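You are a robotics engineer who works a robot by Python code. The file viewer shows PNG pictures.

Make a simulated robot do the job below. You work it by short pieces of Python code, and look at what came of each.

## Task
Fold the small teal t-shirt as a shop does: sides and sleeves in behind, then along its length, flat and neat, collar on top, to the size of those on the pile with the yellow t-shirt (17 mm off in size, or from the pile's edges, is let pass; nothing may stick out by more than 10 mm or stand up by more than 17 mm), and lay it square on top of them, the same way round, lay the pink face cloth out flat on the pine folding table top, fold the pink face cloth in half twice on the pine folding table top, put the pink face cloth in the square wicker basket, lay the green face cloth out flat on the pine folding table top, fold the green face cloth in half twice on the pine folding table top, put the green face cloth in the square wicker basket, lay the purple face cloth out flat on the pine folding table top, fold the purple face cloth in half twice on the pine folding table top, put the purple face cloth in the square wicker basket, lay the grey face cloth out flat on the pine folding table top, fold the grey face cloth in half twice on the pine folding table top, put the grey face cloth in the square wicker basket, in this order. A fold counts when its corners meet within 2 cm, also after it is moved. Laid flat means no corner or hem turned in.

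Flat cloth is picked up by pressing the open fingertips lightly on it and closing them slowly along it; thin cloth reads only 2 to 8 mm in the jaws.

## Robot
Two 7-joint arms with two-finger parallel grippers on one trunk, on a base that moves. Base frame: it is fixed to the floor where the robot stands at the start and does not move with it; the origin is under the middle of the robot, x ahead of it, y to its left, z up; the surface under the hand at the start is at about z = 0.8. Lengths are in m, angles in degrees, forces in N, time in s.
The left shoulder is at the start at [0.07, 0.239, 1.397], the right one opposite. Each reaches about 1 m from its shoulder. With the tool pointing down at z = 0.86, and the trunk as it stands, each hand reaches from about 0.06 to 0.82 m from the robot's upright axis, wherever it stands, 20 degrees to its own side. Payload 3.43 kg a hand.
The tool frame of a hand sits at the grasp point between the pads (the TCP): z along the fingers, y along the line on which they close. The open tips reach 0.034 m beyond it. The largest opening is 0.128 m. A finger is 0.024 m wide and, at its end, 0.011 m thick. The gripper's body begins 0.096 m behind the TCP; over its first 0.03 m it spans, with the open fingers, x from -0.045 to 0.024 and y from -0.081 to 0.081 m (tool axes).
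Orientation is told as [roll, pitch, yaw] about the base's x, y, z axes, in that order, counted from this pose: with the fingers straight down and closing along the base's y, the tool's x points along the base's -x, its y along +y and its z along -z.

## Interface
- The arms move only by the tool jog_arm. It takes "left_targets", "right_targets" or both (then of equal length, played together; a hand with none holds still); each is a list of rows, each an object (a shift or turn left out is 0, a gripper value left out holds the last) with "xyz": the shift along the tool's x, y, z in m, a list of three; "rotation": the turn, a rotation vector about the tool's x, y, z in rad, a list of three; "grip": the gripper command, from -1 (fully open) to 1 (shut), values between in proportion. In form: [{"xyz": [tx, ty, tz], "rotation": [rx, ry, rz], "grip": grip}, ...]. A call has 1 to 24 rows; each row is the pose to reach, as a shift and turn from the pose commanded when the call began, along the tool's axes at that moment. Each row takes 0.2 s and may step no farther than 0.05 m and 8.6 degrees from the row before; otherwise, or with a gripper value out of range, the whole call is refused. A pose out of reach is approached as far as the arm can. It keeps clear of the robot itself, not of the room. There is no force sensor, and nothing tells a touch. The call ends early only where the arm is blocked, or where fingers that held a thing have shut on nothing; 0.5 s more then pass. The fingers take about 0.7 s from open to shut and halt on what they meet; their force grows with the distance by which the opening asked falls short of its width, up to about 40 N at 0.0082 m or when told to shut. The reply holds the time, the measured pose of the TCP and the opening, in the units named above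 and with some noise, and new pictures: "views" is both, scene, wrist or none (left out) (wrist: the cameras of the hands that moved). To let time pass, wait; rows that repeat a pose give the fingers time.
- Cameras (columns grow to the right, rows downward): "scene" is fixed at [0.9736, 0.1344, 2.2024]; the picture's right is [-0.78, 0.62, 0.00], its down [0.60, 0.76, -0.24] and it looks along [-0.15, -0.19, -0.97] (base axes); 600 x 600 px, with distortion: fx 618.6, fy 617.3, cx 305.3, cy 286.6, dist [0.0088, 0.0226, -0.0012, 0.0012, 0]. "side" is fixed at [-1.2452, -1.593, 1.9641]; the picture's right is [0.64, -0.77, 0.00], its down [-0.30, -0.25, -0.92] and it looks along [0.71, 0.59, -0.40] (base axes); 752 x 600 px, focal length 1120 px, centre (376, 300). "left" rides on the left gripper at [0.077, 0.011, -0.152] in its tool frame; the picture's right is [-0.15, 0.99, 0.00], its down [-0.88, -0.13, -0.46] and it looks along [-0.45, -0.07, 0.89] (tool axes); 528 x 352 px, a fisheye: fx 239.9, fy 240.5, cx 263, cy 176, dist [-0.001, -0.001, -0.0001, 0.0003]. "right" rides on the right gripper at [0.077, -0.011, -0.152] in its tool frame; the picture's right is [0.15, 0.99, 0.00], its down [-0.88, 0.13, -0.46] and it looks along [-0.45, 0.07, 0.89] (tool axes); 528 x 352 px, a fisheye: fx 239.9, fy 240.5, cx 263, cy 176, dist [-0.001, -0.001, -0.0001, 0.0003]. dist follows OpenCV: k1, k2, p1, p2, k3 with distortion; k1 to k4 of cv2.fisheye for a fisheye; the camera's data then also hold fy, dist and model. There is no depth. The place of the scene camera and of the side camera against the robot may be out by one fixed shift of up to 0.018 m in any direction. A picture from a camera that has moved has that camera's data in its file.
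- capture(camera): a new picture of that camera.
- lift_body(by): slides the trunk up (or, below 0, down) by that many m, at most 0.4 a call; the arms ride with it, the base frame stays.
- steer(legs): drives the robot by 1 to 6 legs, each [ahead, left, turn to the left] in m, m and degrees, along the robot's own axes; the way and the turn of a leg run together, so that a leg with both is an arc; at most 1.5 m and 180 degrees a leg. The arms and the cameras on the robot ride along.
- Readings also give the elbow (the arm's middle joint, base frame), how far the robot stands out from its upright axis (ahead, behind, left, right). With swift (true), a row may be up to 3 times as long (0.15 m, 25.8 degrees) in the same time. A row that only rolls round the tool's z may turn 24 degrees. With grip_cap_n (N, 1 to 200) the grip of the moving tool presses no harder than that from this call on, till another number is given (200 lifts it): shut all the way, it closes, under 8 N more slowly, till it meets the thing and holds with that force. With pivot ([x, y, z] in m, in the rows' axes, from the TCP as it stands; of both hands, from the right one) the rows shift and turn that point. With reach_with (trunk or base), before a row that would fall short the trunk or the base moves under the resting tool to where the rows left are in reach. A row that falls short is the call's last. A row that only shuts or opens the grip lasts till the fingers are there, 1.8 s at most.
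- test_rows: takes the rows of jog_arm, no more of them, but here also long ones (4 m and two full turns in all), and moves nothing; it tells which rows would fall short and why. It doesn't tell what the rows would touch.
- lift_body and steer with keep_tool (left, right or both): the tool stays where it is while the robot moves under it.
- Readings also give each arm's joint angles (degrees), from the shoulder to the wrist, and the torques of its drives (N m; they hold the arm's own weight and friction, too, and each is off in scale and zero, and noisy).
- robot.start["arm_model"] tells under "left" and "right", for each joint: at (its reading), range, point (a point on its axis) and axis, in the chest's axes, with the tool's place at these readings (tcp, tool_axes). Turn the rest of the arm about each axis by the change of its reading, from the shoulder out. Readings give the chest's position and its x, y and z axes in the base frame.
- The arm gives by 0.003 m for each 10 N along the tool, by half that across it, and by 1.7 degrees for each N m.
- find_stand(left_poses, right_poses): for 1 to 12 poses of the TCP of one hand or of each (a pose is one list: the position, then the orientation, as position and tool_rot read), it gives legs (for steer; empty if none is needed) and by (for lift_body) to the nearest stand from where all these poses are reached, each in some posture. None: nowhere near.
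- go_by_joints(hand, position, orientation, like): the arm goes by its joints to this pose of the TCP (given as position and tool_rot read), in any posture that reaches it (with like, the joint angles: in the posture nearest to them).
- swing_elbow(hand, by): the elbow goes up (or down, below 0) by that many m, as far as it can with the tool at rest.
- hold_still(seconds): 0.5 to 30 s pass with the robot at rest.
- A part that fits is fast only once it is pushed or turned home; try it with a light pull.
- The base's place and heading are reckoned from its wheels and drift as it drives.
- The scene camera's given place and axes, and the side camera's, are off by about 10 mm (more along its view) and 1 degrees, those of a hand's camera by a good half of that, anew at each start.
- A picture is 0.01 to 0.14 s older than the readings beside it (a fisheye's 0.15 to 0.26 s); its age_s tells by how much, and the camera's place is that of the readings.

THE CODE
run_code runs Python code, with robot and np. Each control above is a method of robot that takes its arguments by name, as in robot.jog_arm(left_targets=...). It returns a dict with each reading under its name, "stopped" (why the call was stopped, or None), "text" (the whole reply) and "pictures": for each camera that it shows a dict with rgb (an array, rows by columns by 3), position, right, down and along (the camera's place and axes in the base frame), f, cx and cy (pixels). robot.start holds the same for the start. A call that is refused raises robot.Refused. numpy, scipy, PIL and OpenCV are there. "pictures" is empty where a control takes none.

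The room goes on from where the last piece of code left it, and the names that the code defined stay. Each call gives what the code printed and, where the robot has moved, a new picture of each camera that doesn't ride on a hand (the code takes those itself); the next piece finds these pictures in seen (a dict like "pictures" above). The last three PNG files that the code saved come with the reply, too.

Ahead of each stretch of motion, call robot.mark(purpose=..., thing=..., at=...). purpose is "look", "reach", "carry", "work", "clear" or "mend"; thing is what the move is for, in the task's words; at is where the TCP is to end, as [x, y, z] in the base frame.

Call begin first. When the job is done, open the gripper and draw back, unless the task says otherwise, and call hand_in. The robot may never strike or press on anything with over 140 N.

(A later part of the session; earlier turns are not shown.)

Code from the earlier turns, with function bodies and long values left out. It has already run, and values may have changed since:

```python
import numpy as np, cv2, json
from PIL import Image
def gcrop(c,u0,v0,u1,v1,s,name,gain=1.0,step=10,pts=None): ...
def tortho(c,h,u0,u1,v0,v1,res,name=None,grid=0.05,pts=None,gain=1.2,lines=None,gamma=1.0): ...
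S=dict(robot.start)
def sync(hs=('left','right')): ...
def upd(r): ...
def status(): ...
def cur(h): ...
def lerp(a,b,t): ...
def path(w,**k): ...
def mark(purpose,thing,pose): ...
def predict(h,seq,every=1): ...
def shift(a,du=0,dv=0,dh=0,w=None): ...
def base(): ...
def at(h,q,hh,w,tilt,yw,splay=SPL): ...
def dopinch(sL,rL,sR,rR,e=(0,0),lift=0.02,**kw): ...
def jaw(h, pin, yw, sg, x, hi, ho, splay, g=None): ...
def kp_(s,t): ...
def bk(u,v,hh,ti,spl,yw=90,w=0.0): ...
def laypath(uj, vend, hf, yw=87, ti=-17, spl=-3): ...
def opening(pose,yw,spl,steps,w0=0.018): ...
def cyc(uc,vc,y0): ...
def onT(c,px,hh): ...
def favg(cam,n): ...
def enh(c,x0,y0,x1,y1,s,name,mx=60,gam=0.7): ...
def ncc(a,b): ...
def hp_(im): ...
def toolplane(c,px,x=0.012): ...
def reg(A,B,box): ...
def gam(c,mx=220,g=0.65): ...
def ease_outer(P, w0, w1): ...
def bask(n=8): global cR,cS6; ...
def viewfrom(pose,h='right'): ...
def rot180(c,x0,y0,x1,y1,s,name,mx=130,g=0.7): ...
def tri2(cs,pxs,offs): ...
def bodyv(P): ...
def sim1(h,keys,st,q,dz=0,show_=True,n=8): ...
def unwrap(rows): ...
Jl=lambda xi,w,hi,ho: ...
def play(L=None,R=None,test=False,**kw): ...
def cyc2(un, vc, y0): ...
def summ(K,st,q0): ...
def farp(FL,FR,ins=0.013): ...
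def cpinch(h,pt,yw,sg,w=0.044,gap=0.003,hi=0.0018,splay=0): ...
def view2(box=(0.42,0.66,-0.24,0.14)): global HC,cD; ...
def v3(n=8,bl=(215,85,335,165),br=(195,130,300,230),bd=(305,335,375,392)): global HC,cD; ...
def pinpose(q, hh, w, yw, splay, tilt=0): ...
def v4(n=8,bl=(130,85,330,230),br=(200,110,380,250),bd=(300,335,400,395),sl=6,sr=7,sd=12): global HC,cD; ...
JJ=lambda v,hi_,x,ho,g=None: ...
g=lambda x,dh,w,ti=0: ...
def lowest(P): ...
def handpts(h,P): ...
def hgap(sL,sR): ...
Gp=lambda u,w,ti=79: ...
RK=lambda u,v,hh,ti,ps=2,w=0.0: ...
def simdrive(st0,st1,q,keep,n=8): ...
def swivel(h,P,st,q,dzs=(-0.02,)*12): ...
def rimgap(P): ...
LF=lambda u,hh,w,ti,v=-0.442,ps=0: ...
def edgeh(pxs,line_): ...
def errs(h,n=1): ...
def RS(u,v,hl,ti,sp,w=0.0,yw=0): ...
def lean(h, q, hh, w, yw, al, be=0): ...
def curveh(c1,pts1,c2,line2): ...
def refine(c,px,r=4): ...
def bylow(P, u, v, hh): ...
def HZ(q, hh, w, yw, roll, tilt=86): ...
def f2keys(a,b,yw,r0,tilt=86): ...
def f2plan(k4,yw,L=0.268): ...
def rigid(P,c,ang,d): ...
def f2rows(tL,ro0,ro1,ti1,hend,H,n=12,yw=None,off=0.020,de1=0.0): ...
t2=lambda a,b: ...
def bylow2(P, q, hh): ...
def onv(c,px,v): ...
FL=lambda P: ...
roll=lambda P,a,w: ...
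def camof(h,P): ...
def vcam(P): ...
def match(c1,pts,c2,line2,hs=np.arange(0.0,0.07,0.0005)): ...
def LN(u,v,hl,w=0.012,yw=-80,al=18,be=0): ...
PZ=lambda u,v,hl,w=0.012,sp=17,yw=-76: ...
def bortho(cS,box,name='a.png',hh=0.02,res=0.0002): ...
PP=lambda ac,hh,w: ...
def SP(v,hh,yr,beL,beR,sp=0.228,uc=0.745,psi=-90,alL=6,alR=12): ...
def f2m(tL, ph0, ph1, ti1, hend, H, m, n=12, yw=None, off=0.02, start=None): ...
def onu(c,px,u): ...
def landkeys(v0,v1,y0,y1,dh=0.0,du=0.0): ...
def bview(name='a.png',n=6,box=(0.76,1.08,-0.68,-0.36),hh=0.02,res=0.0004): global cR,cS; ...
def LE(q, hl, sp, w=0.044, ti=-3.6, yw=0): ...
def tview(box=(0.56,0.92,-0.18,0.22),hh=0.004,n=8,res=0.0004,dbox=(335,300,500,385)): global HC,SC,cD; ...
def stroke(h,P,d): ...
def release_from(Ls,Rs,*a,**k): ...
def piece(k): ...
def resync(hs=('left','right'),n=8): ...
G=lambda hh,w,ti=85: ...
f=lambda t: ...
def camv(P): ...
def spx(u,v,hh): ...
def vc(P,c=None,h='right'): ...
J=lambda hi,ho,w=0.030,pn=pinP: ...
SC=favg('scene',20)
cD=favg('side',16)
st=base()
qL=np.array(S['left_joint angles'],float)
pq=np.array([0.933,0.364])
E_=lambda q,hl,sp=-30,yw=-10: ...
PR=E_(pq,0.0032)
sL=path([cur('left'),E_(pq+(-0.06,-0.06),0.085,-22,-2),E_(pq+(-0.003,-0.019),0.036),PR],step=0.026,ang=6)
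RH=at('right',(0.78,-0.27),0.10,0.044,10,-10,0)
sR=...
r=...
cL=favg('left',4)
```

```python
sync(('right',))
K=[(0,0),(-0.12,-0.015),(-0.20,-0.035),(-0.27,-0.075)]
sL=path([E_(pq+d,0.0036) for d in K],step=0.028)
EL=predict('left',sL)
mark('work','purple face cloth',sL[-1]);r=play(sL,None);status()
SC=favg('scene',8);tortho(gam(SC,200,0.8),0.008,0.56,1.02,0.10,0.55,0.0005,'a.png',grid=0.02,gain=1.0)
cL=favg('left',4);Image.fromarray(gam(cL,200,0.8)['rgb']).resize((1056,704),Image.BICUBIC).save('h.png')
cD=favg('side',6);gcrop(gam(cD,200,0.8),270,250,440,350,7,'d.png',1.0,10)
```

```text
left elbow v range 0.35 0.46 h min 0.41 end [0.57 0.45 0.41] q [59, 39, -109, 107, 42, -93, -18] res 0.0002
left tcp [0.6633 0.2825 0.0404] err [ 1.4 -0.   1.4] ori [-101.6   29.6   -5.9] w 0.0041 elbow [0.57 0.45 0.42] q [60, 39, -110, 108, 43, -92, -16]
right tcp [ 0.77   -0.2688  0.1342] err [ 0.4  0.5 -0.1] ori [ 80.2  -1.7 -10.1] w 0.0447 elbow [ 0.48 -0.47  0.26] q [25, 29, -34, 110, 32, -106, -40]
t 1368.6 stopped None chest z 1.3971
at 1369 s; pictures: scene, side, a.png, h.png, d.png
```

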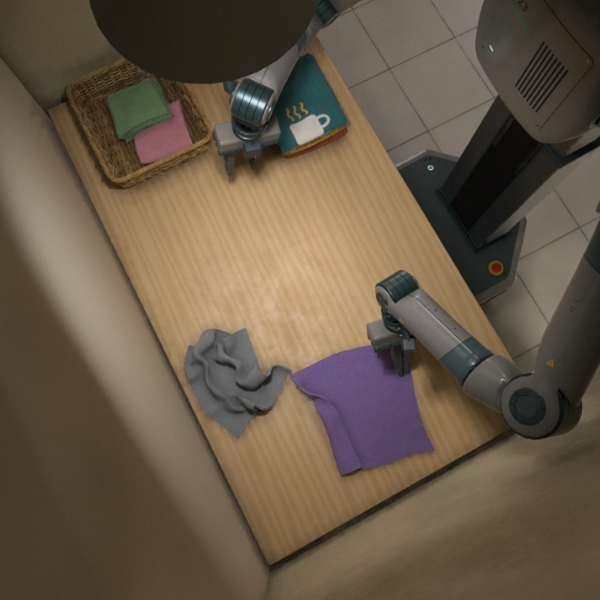

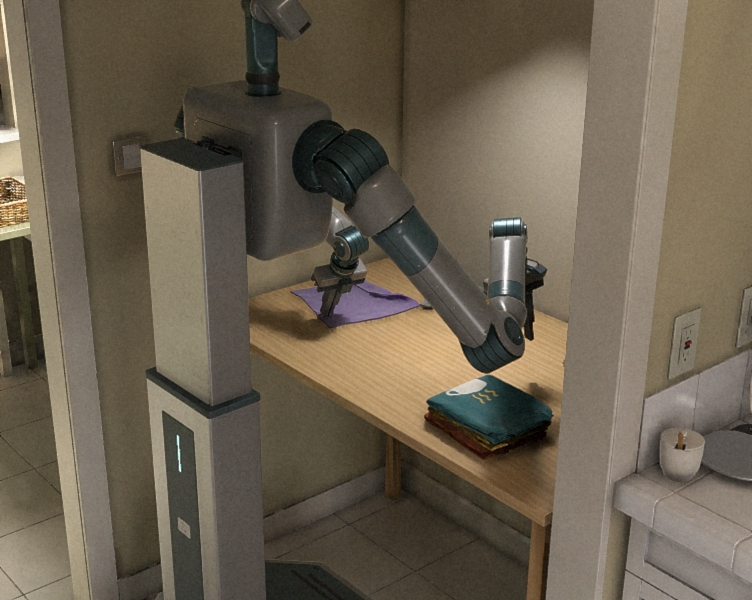

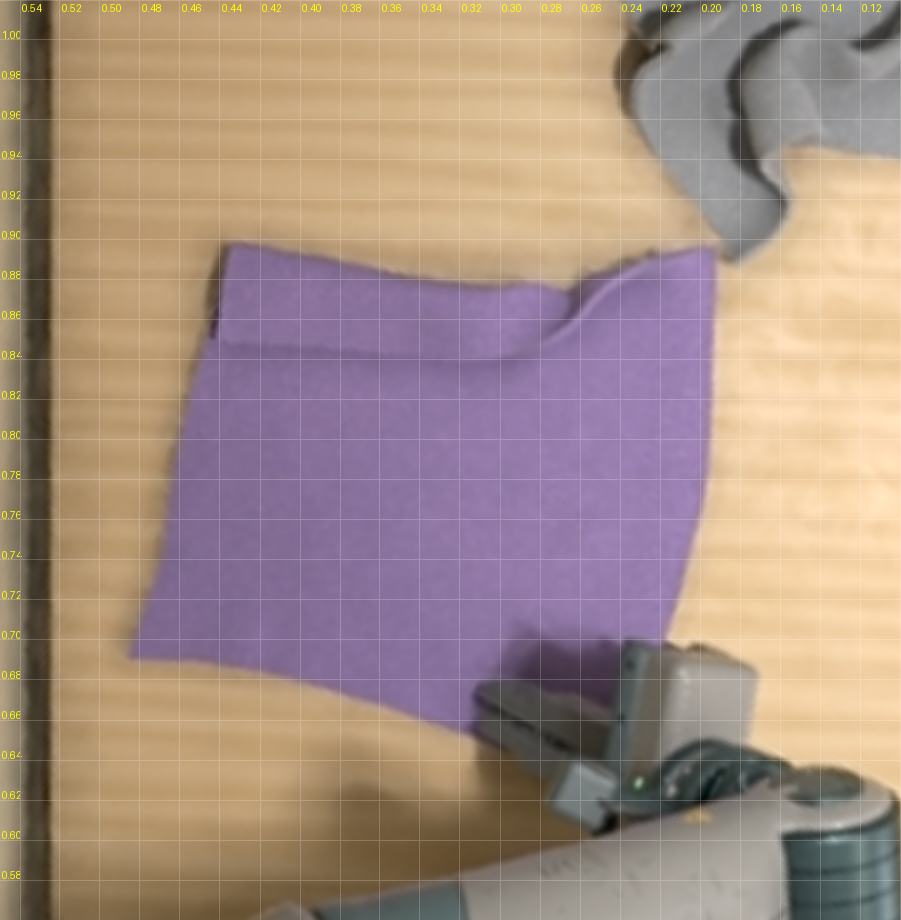

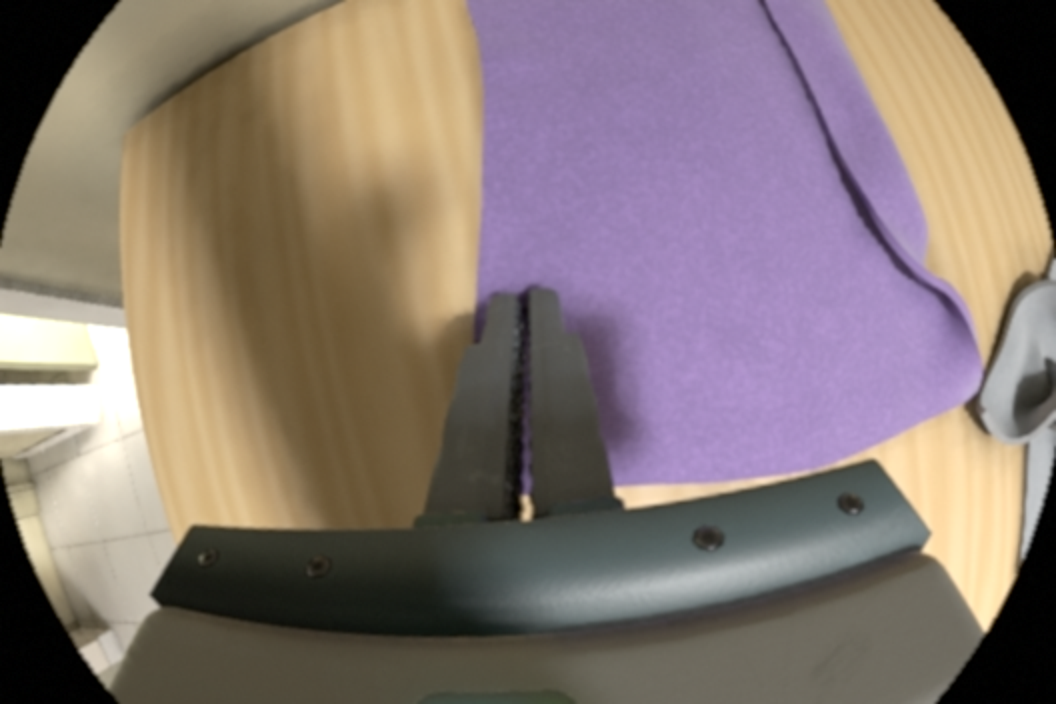

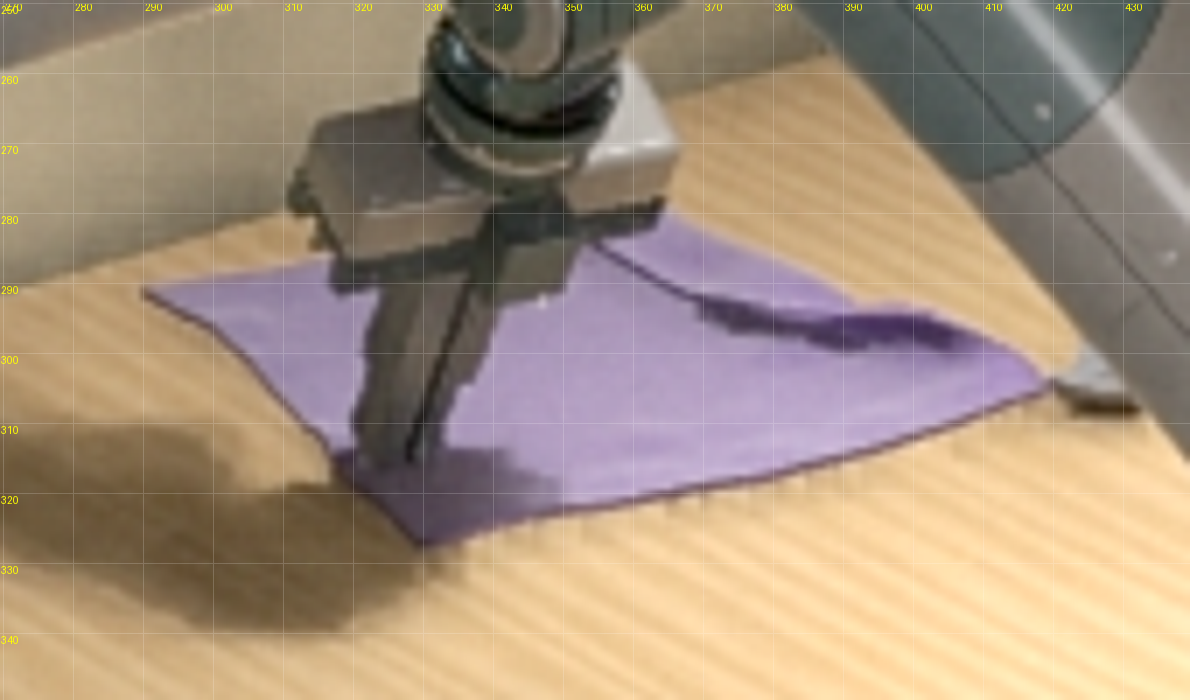

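```python
P0=cur('left');cq=np.array([0.765,0.224])
F=lambda q,hl,sp,yw:LE(q,hl,sp,0.07,0,yw)
A=F(cq,0.0034,-20,-12)
s1=path([P0,shift(P0,dh=0.012),lerp(shift(P0,dh=0.035),shift(A,dh=0.035),0.5),shift(A,dh=0.022),A],step=0.026)
K=[((0,0),-20,-12),((-0.03,-0.012),-19,-9),((-0.036,-0.09),-15,-2),((-0.035,-0.2),-10,1.5),((-0.034,-0.335),-5,2)]
s2=path([F(cq+d,0.0036,sp,yw) for d,sp,yw in K],step=0.03);s2=[shift(p,dh=0.0036-lowest(p)[2]) for p in s2]
sL=s1+s2;EL=predict('left',sL);print(len(s1),len(s2),hgap(sL,[cur('right')])[-3:],[lowest(p)[2].round(3) for p in s1]);r=play(sL,None,test=True)
if 'every row' in r['text'] and EL[:,1].max()<0.475:
    mark('work','purple face cloth',sL[-1]);r=play(sL,None);status()
tview(box=(0.54,0.94,-0.20,0.22))
```

```text
left elbow v range 0.19 0.45 h min 0.36 end [0.63 0.19 0.36] q [57, 2, -95, 75, 58, -82, -10] res 0.0002
7 13 [0.088 0.064 0.053] [np.float64(0.015), np.float64(0.026), np.float64(0.033), np.float64(0.034), np.float64(0.029), np.float64(0.016), np.float64(0.003)]
test 20 rows: every row is in reach
left tcp [ 0.7315 -0.1025  0.0397] err [ 0.8 -0.5  1.2] ori [-88.2   5.4   0.2] w 0.0699 elbow [0.63 0.19 0.36] q [57, 2, -94, 76, 58, -83, -10]
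right tcp [ 0.7699 -0.2694  0.1341] err [ 0.3 -0.1 -0.2] ori [ 80.2  -1.7 -10.1] w 0.0447 elbow [ 0.48 -0.47  0.26] q [25, 29, -34, 110, 32, -106, -40]
t 1373.1 stopped None chest z 1.3972
at 1373 s; pictures: scene, side, a.png, h.png, d.png
```

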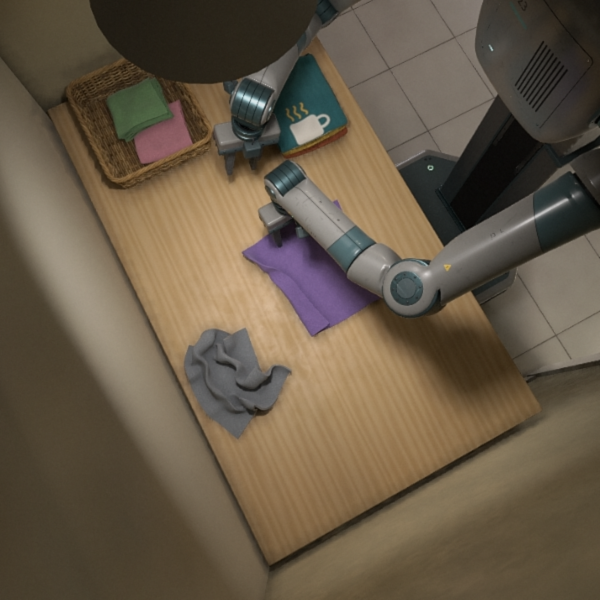

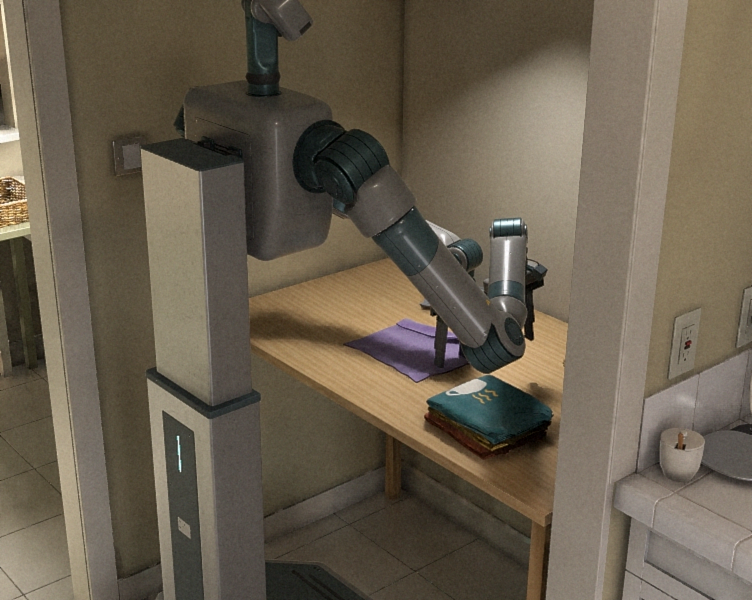

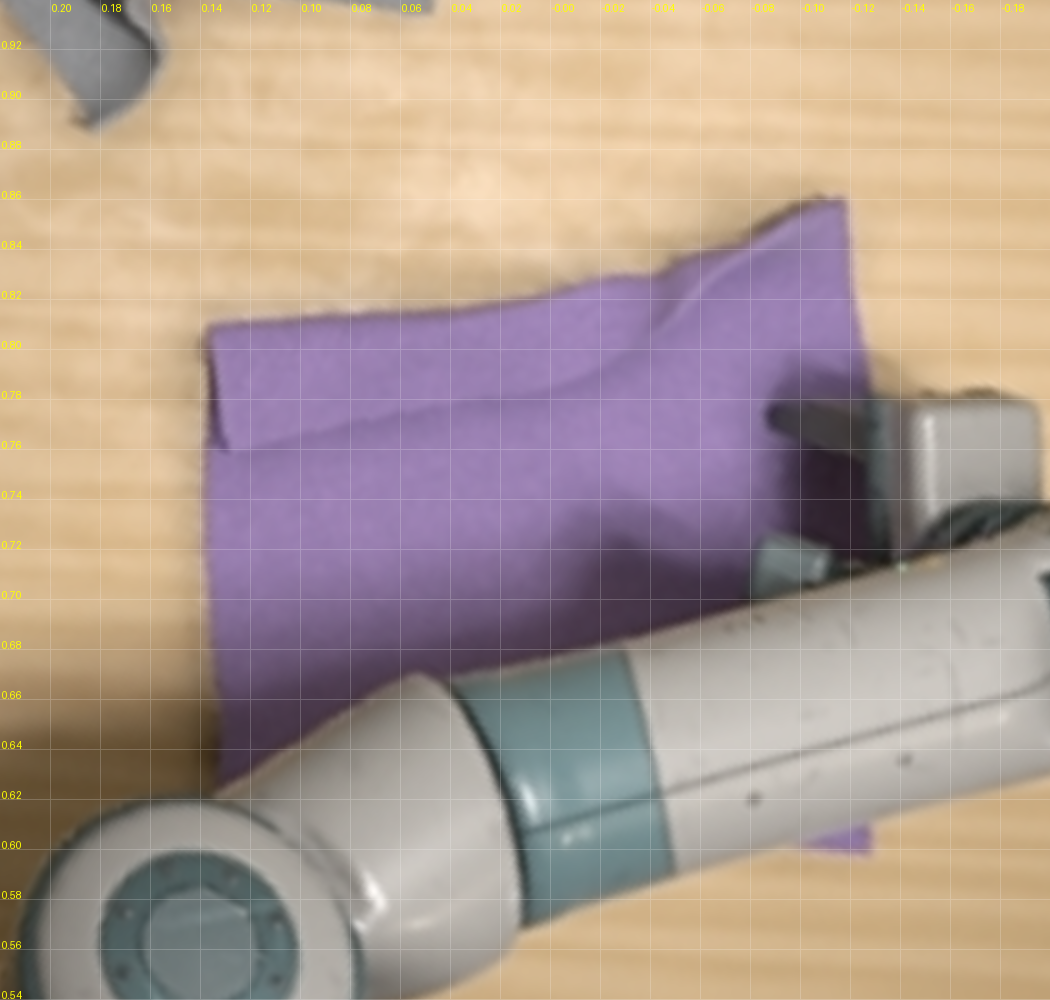

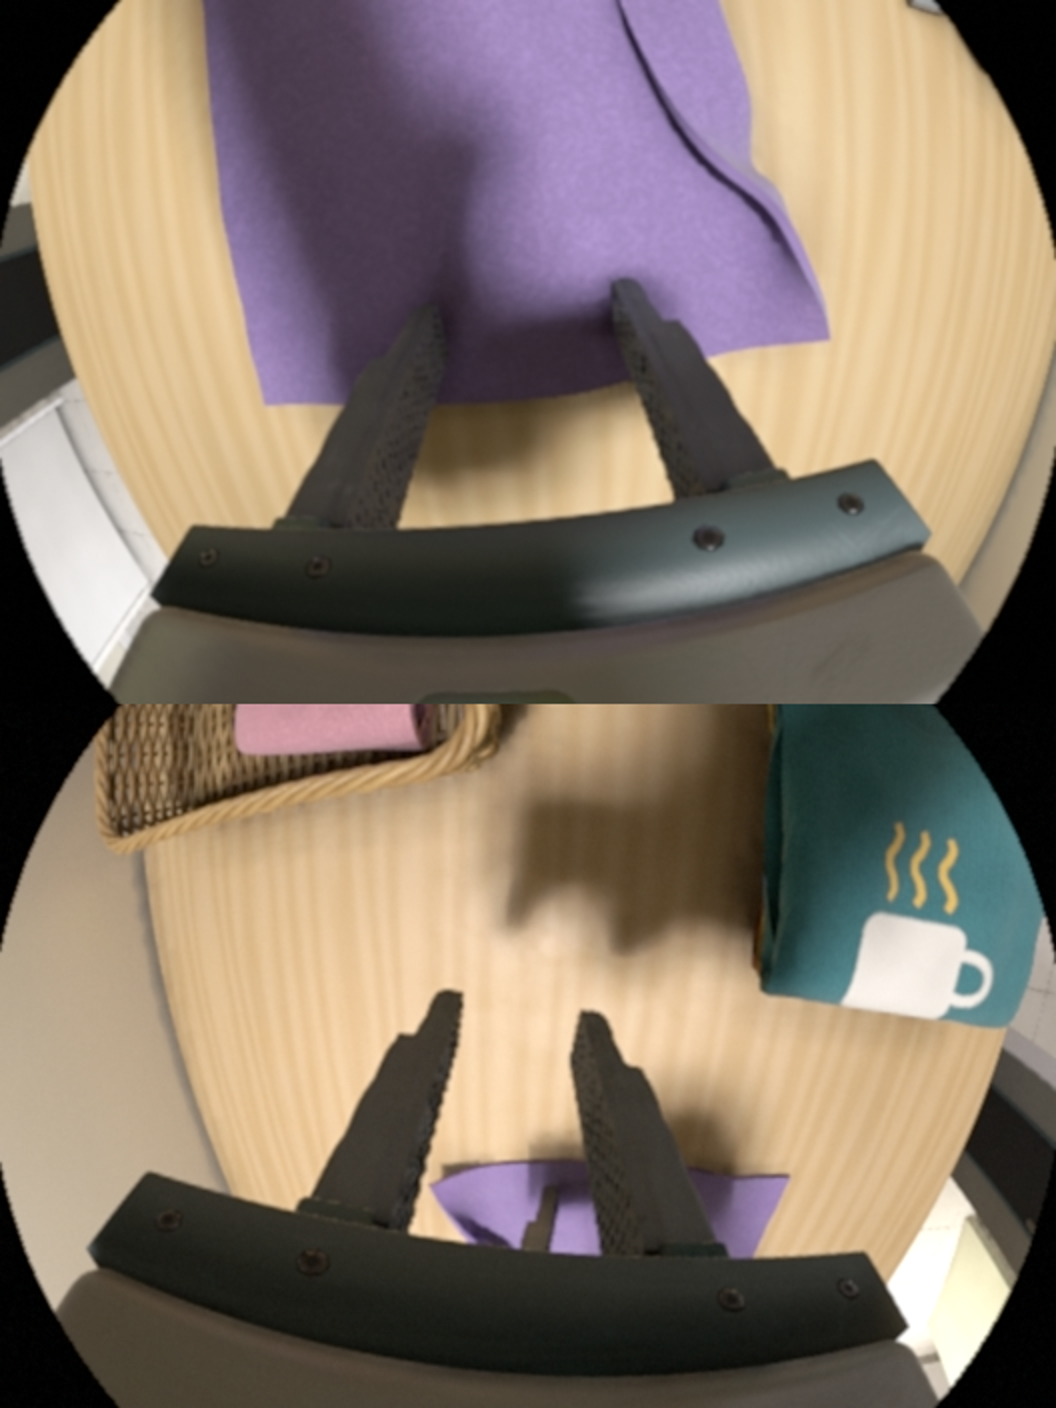

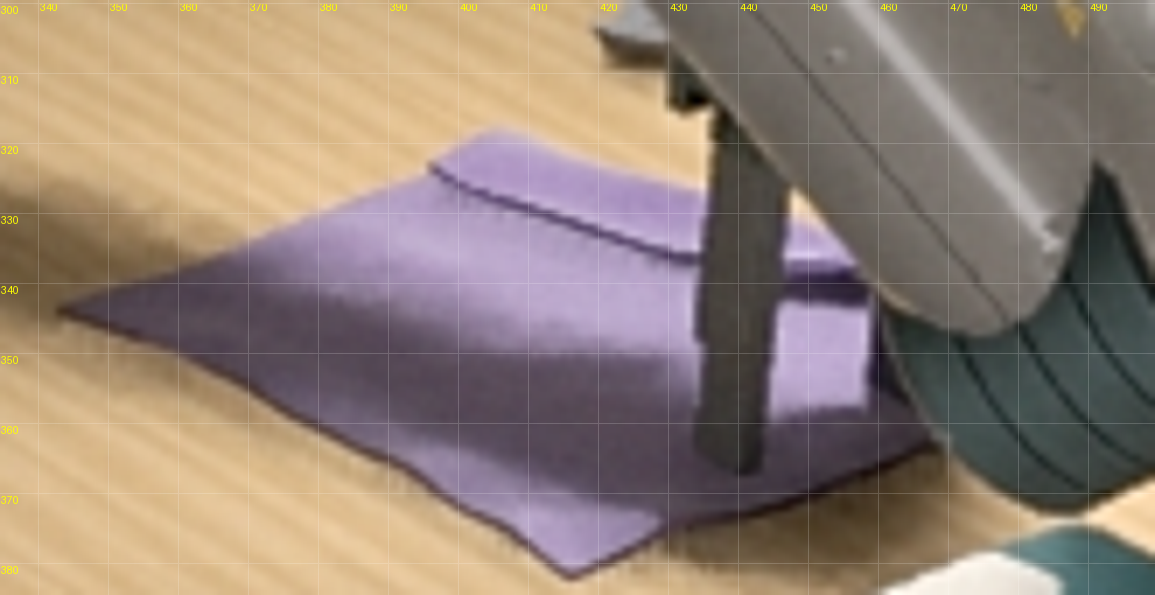

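```python
pn=np.array([0.742,0.088]);yw=5
def JS(x,ho):
    ti=np.arcsin((ho-0.004)/x);return jaw('left',pn,yw,1,x,0.0033+0.011*np.sin(ti),ho,0)
A=JS(0.033,0.0073);P0=cur('left')
s1=path([P0,shift(P0,dh=0.014),shift(P0,0.003,0.03,0.042,w=0.06),shift(A,0,-0.03,0.042),shift(A,dh=0.018),A],step=0.03)
s2=[JS(x,b) for x,b in zip([0.039,0.049,0.061,0.074,0.087,0.100,0.113,0.124],[0.0073,0.0074,0.0074,0.0074,0.0072,0.0068,0.0065,0.0068])]
HR=at('right',(0.838,-0.108),0.05,0.044,0,0,0)
sR=[cur('right')]*7+path([cur('right'),at('right',(0.815,-0.19),0.08,0.044,4,-5,0),HR],step=0.03)
sL=s1+s2;EL=predict('left',sL);ER=predict('right',sR);print(len(s1),hgap(sL,sR),[lowest(p)[2].round(4) for p in sL]);r=play(sL,sR,test=True)
if 'every row' in r['text'] and EL[:,1].max()<0.475:
    mark('work','purple face cloth',sL[-1]);r=play(sL,sR);status()
tview(box=(0.54,0.94,-0.20,0.22))
```

```text
left elbow v range 0.19 0.38 h min 0.37 end [0.62 0.35 0.39] q [59, 24, -91, 82, 61, -72, -24] res 0.0002
right elbow v range -0.47 -0.31 h min 0.26 end [ 0.57 -0.31  0.28] q [39, 9, -44, 76, 32, -101, -49] res 0.0
9 [0.055 0.076 0.104 0.133 0.164 0.194 0.224 0.238 0.223 0.203 0.183 0.162
 0.14  0.119 0.108 0.108 0.108] [np.float64(0.0178), np.float64(0.0371), np.float64(0.0433), np.float64(0.045), np.float64(0.045), np.float64(0.0433), np.float64(0.0377), np.float64(0.018), np.float64(0.0034), np.float64(0.0034), np.float64(0.0033), np.float64(0.0033), np.float64(0.0033), np.float64(0.0033), np.float64(0.0033), np.float64(0.0033), np.float64(0.0033)]
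test 17 rows: every row is in reach
left tcp [0.8029 0.0931 0.0402] err [ 0.  -0.2  1. ] ori [-85.  -0.  -1.] w 0.1244 elbow [0.62 0.36 0.39] q [59, 25, -92, 83, 62, -72, -23]
right tcp [ 0.8381 -0.1085  0.0839] err [ 0.1 -0.5 -0.1] ori [90.2 -0.2 -0.1] w 0.0447 elbow [ 0.57 -0.32  0.28] q [39, 9, -43, 78, 32, -102, -49]
t 1377.6 stopped None chest z 1.3964
at 1378 s; pictures: scene, side, a.png, h.png, d.png
```

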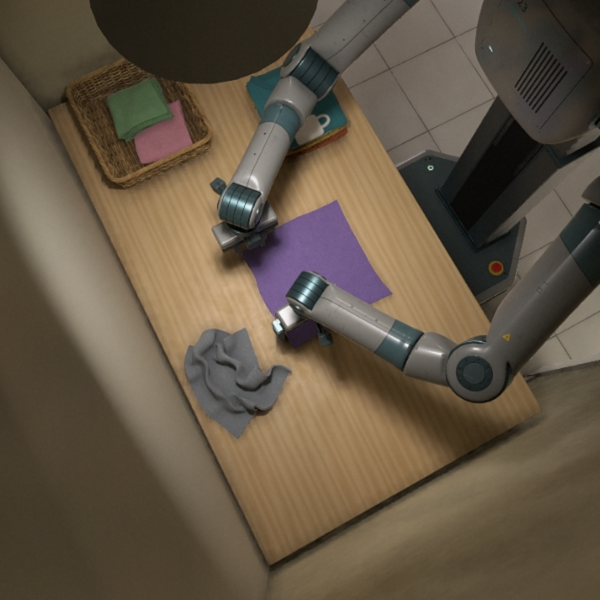

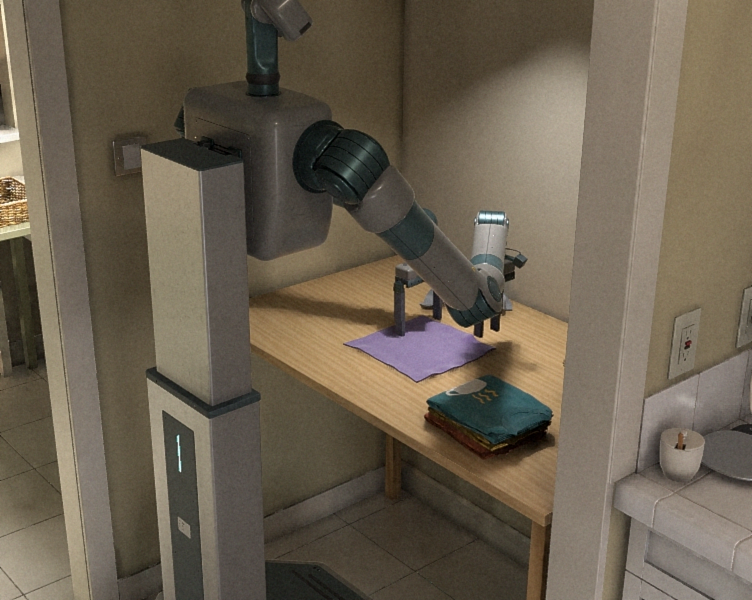

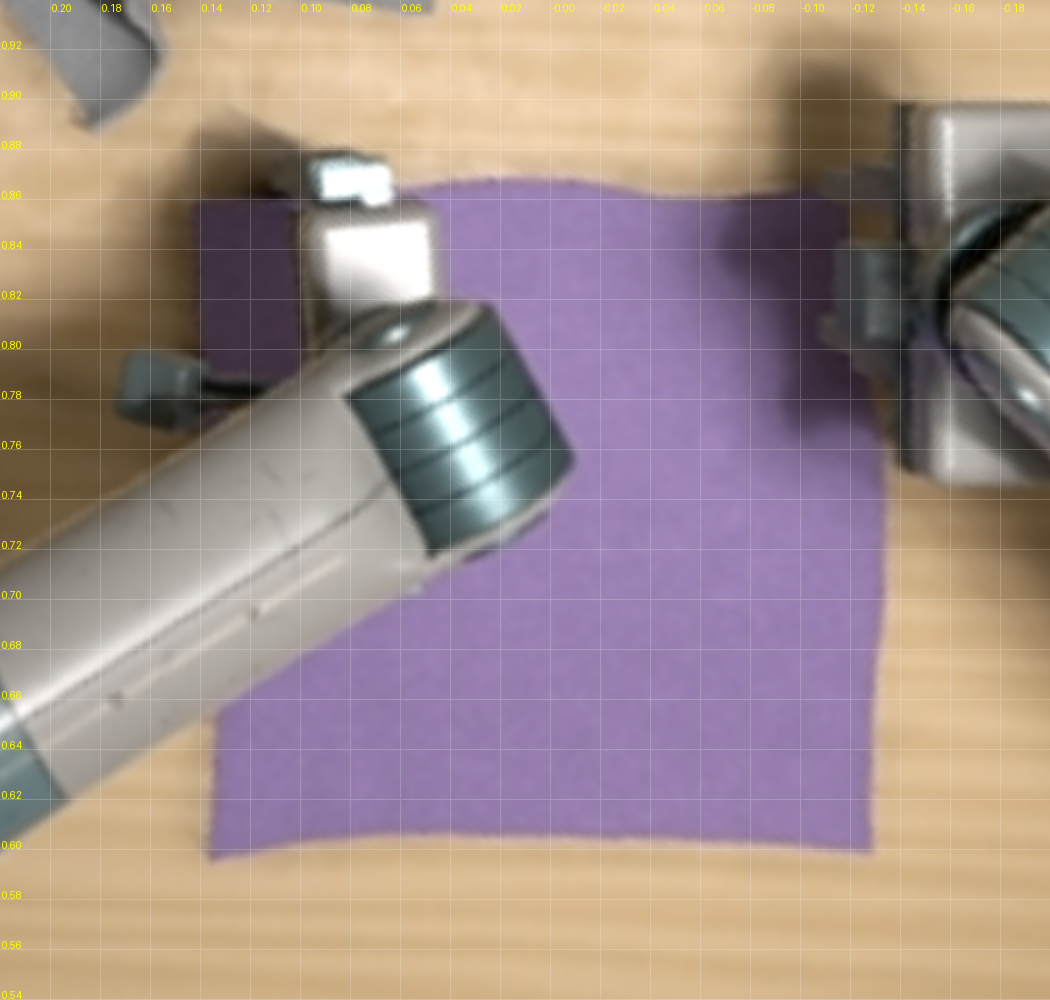

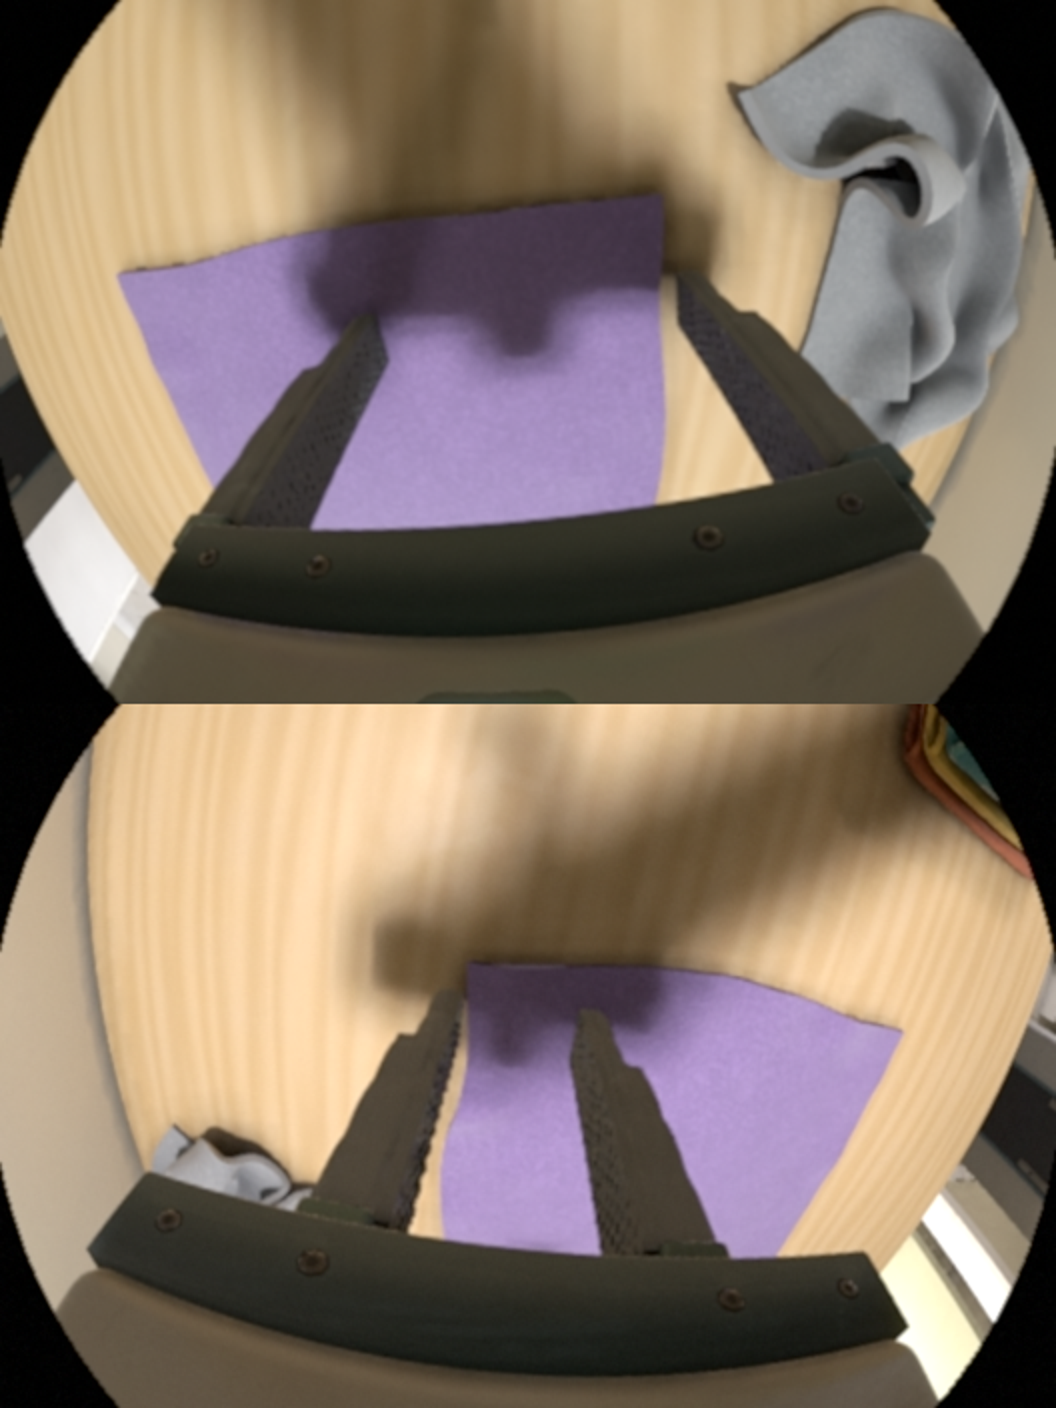

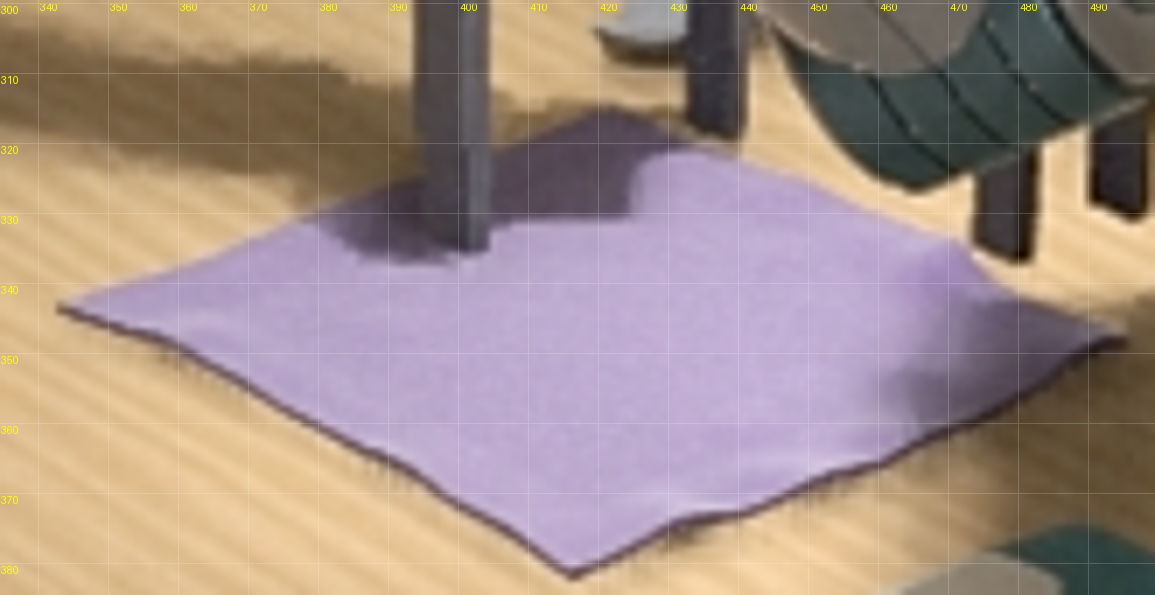

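```python
P0=cur('left');HL=at('left',(0.839,0.128),0.032,0.044,0,0,0)
sL=path([P0,shift(P0,dh=0.02),at('left',(0.828,0.118),0.036,0.07,0,2,0),HL],step=0.016)
print(len(sL),[round(p[2],3) for p in sL])
mark('reach','purple face cloth',HL);r=play(sL,None);r=robot.hold_still(seconds=1.0);upd(r);status()
SC=favg('scene',10);HC={h:favg(h,6) for h in('left','right')}
tortho(gam(SC,220,0.8),0.004,0.57,0.89,-0.16,0.17,0.0003,'c.png',grid=0.01,gain=1.0)
gcrop(gam(HC['left'],170,0.7),255,115,315,165,14,'a.png',1.0,5);gcrop(gam(HC['right'],170,0.7),205,115,265,165,14,'b.png',1.0,5)
```

```text
6 [np.float64(0.124), np.float64(0.117), np.float64(0.098), np.float64(0.078), np.float64(0.056), np.float64(0.044)]
left tcp [0.8393 0.1276 0.0656] err [ 0.3 -0.4 -0.4] ori [-89.9  -0.1  -0. ] w 0.0493 elbow [0.62 0.37 0.41] q [62, 26, -90, 79, 67, -73, -36]
right tcp [ 0.8384 -0.1084  0.0836] err [ 0.4 -0.4 -0.4] ori [90.2 -0.2 -0. ] w 0.0447 elbow [ 0.57 -0.32  0.28] q [39, 9, -43, 78, 32, -102, -49]
t 1380.8 stopped None chest z 1.3964
at 1381 s; pictures: scene, side, c.png, a.png, b.png
```

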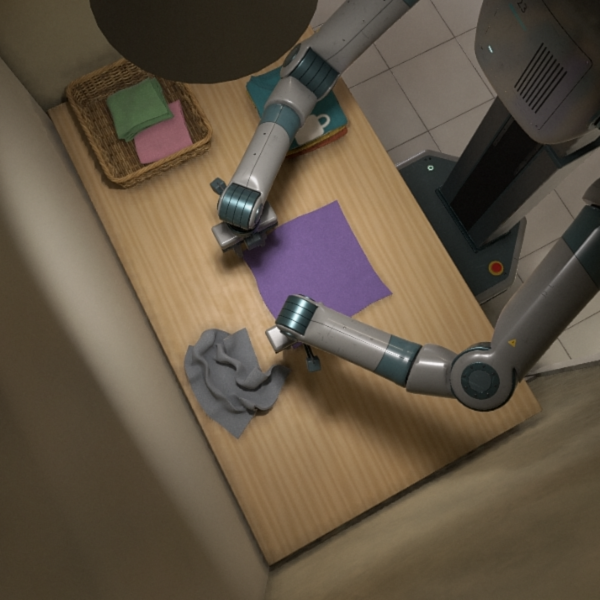

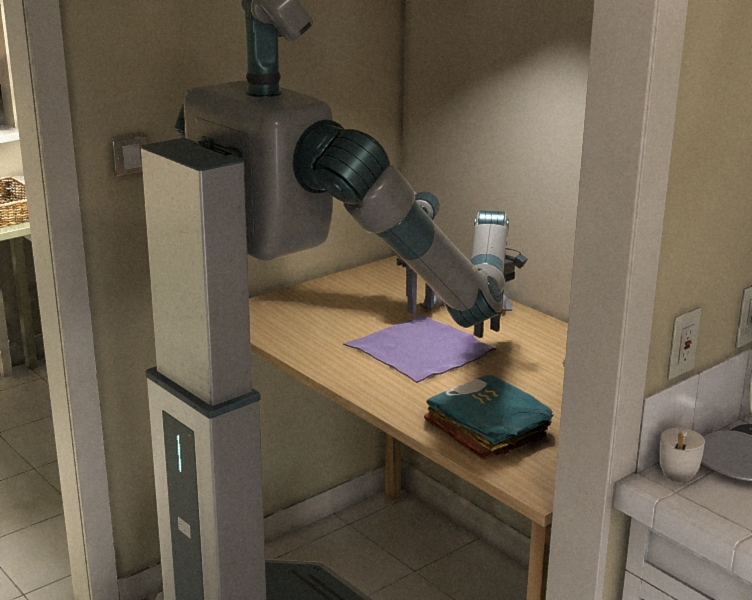

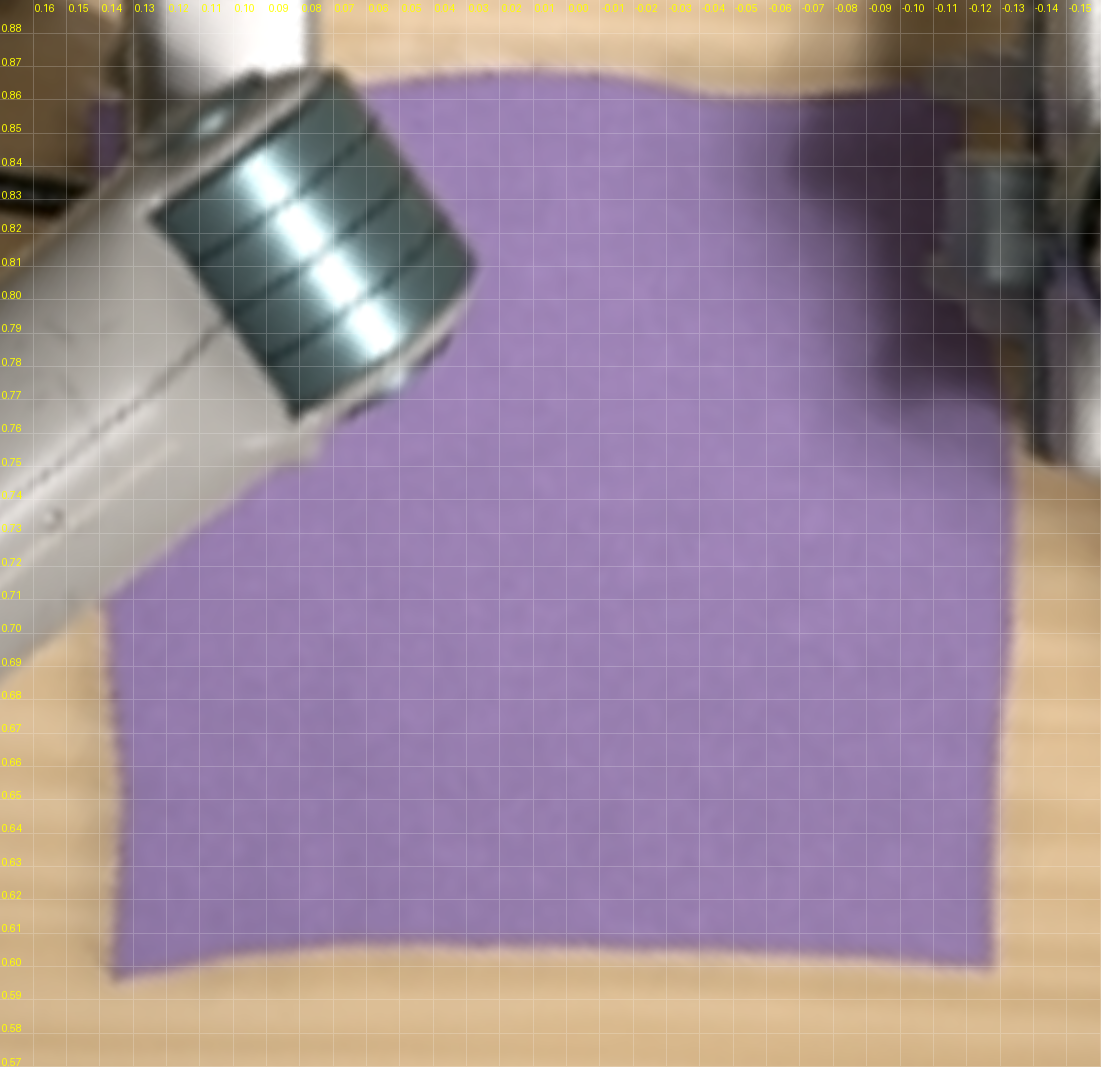

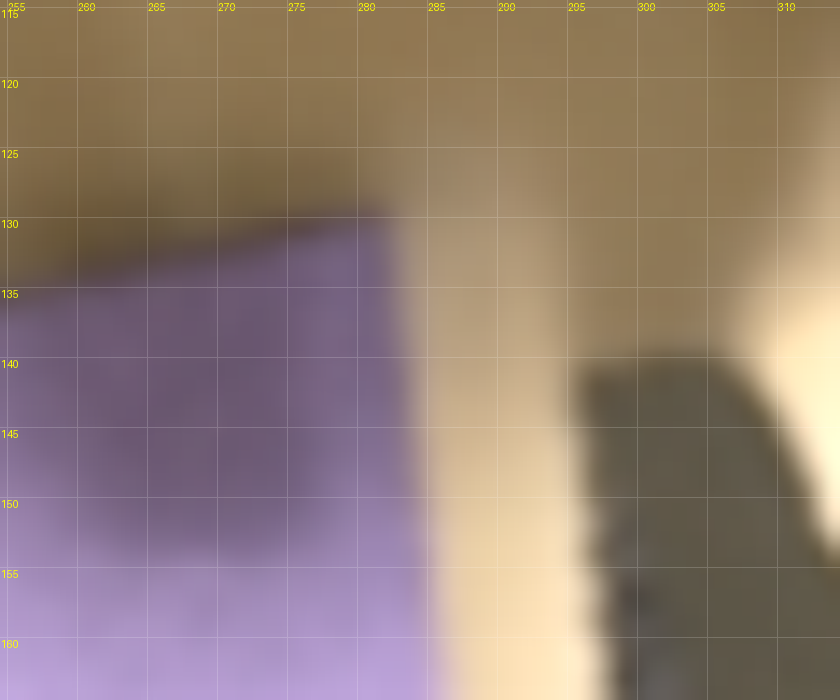

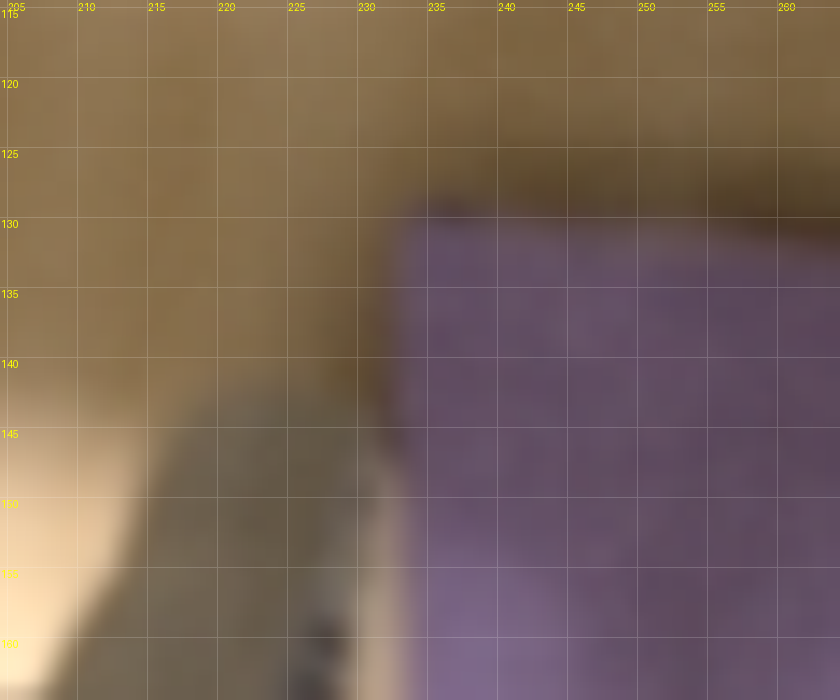

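```python
Dk=onT(HC['left'],(282.5,130),0.004);D2=onT(HC['left'],(284.5,147),0.004);Ck=onT(HC['right'],(233,130),0.004);C2=onT(HC['right'],(233.3,145),0.004)
print(Dk.round(4),D2.round(4),Ck.round(4),C2.round(4))
NL=np.array([0.5945,0.1365]);NR=np.array([0.5975,-0.1285])
ptL=np.array([D2[0]+0.0003,Dk[1]-0.0145]);ptR=np.array([C2[0]+0.001,Ck[1]+0.0145]);print(ptL,ptR)
sL0,rL,pnL=cpinch('left',ptL,0,1);sR0,rR,pnR=cpinch('right',ptR,3,1)
mark('reach','purple face cloth',rL[-1])
r=dopinch(sL0,rL,sR0,rR,e=(-0.006,0),lift=0.02,grip_cap_n=20);status()
HC={h:favg(h,4) for h in('left','right')}
Image.fromarray(np.vstack([gam(HC[h],230,0.8)['rgb'] for h in('left','right')])).resize((1056,1408),Image.BICUBIC).save('h.png')
```

```text
[0.8585 0.1401 0.004 ] [0.8584 0.1235 0.004 ] [ 0.8638 -0.1188  0.004 ] [ 0.8618 -0.1037  0.004 ]
[0.85871995 0.12559538] [ 0.86275433 -0.10427833]
w 0.0046 0.0046 None
left tcp [0.8195 0.1264 0.0547] err [ 0.7  0.8 -0.4] ori [-90.   -0.1   8. ] w 0.0046 elbow [0.63 0.36 0.41] q [62, 24, -90, 74, 74, -77, -40]
right tcp [ 0.823  -0.1058  0.054 ] err [ 0.1  0.2 -1.1] ori [92.9 -0.8  7.8] w 0.0046 elbow [ 0.58 -0.3   0.28] q [40, 7, -44, 70, 35, -102, -54]
t 1385.6 stopped None chest z 1.3963
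at 1386 s; pictures: scene, side, h.png
```

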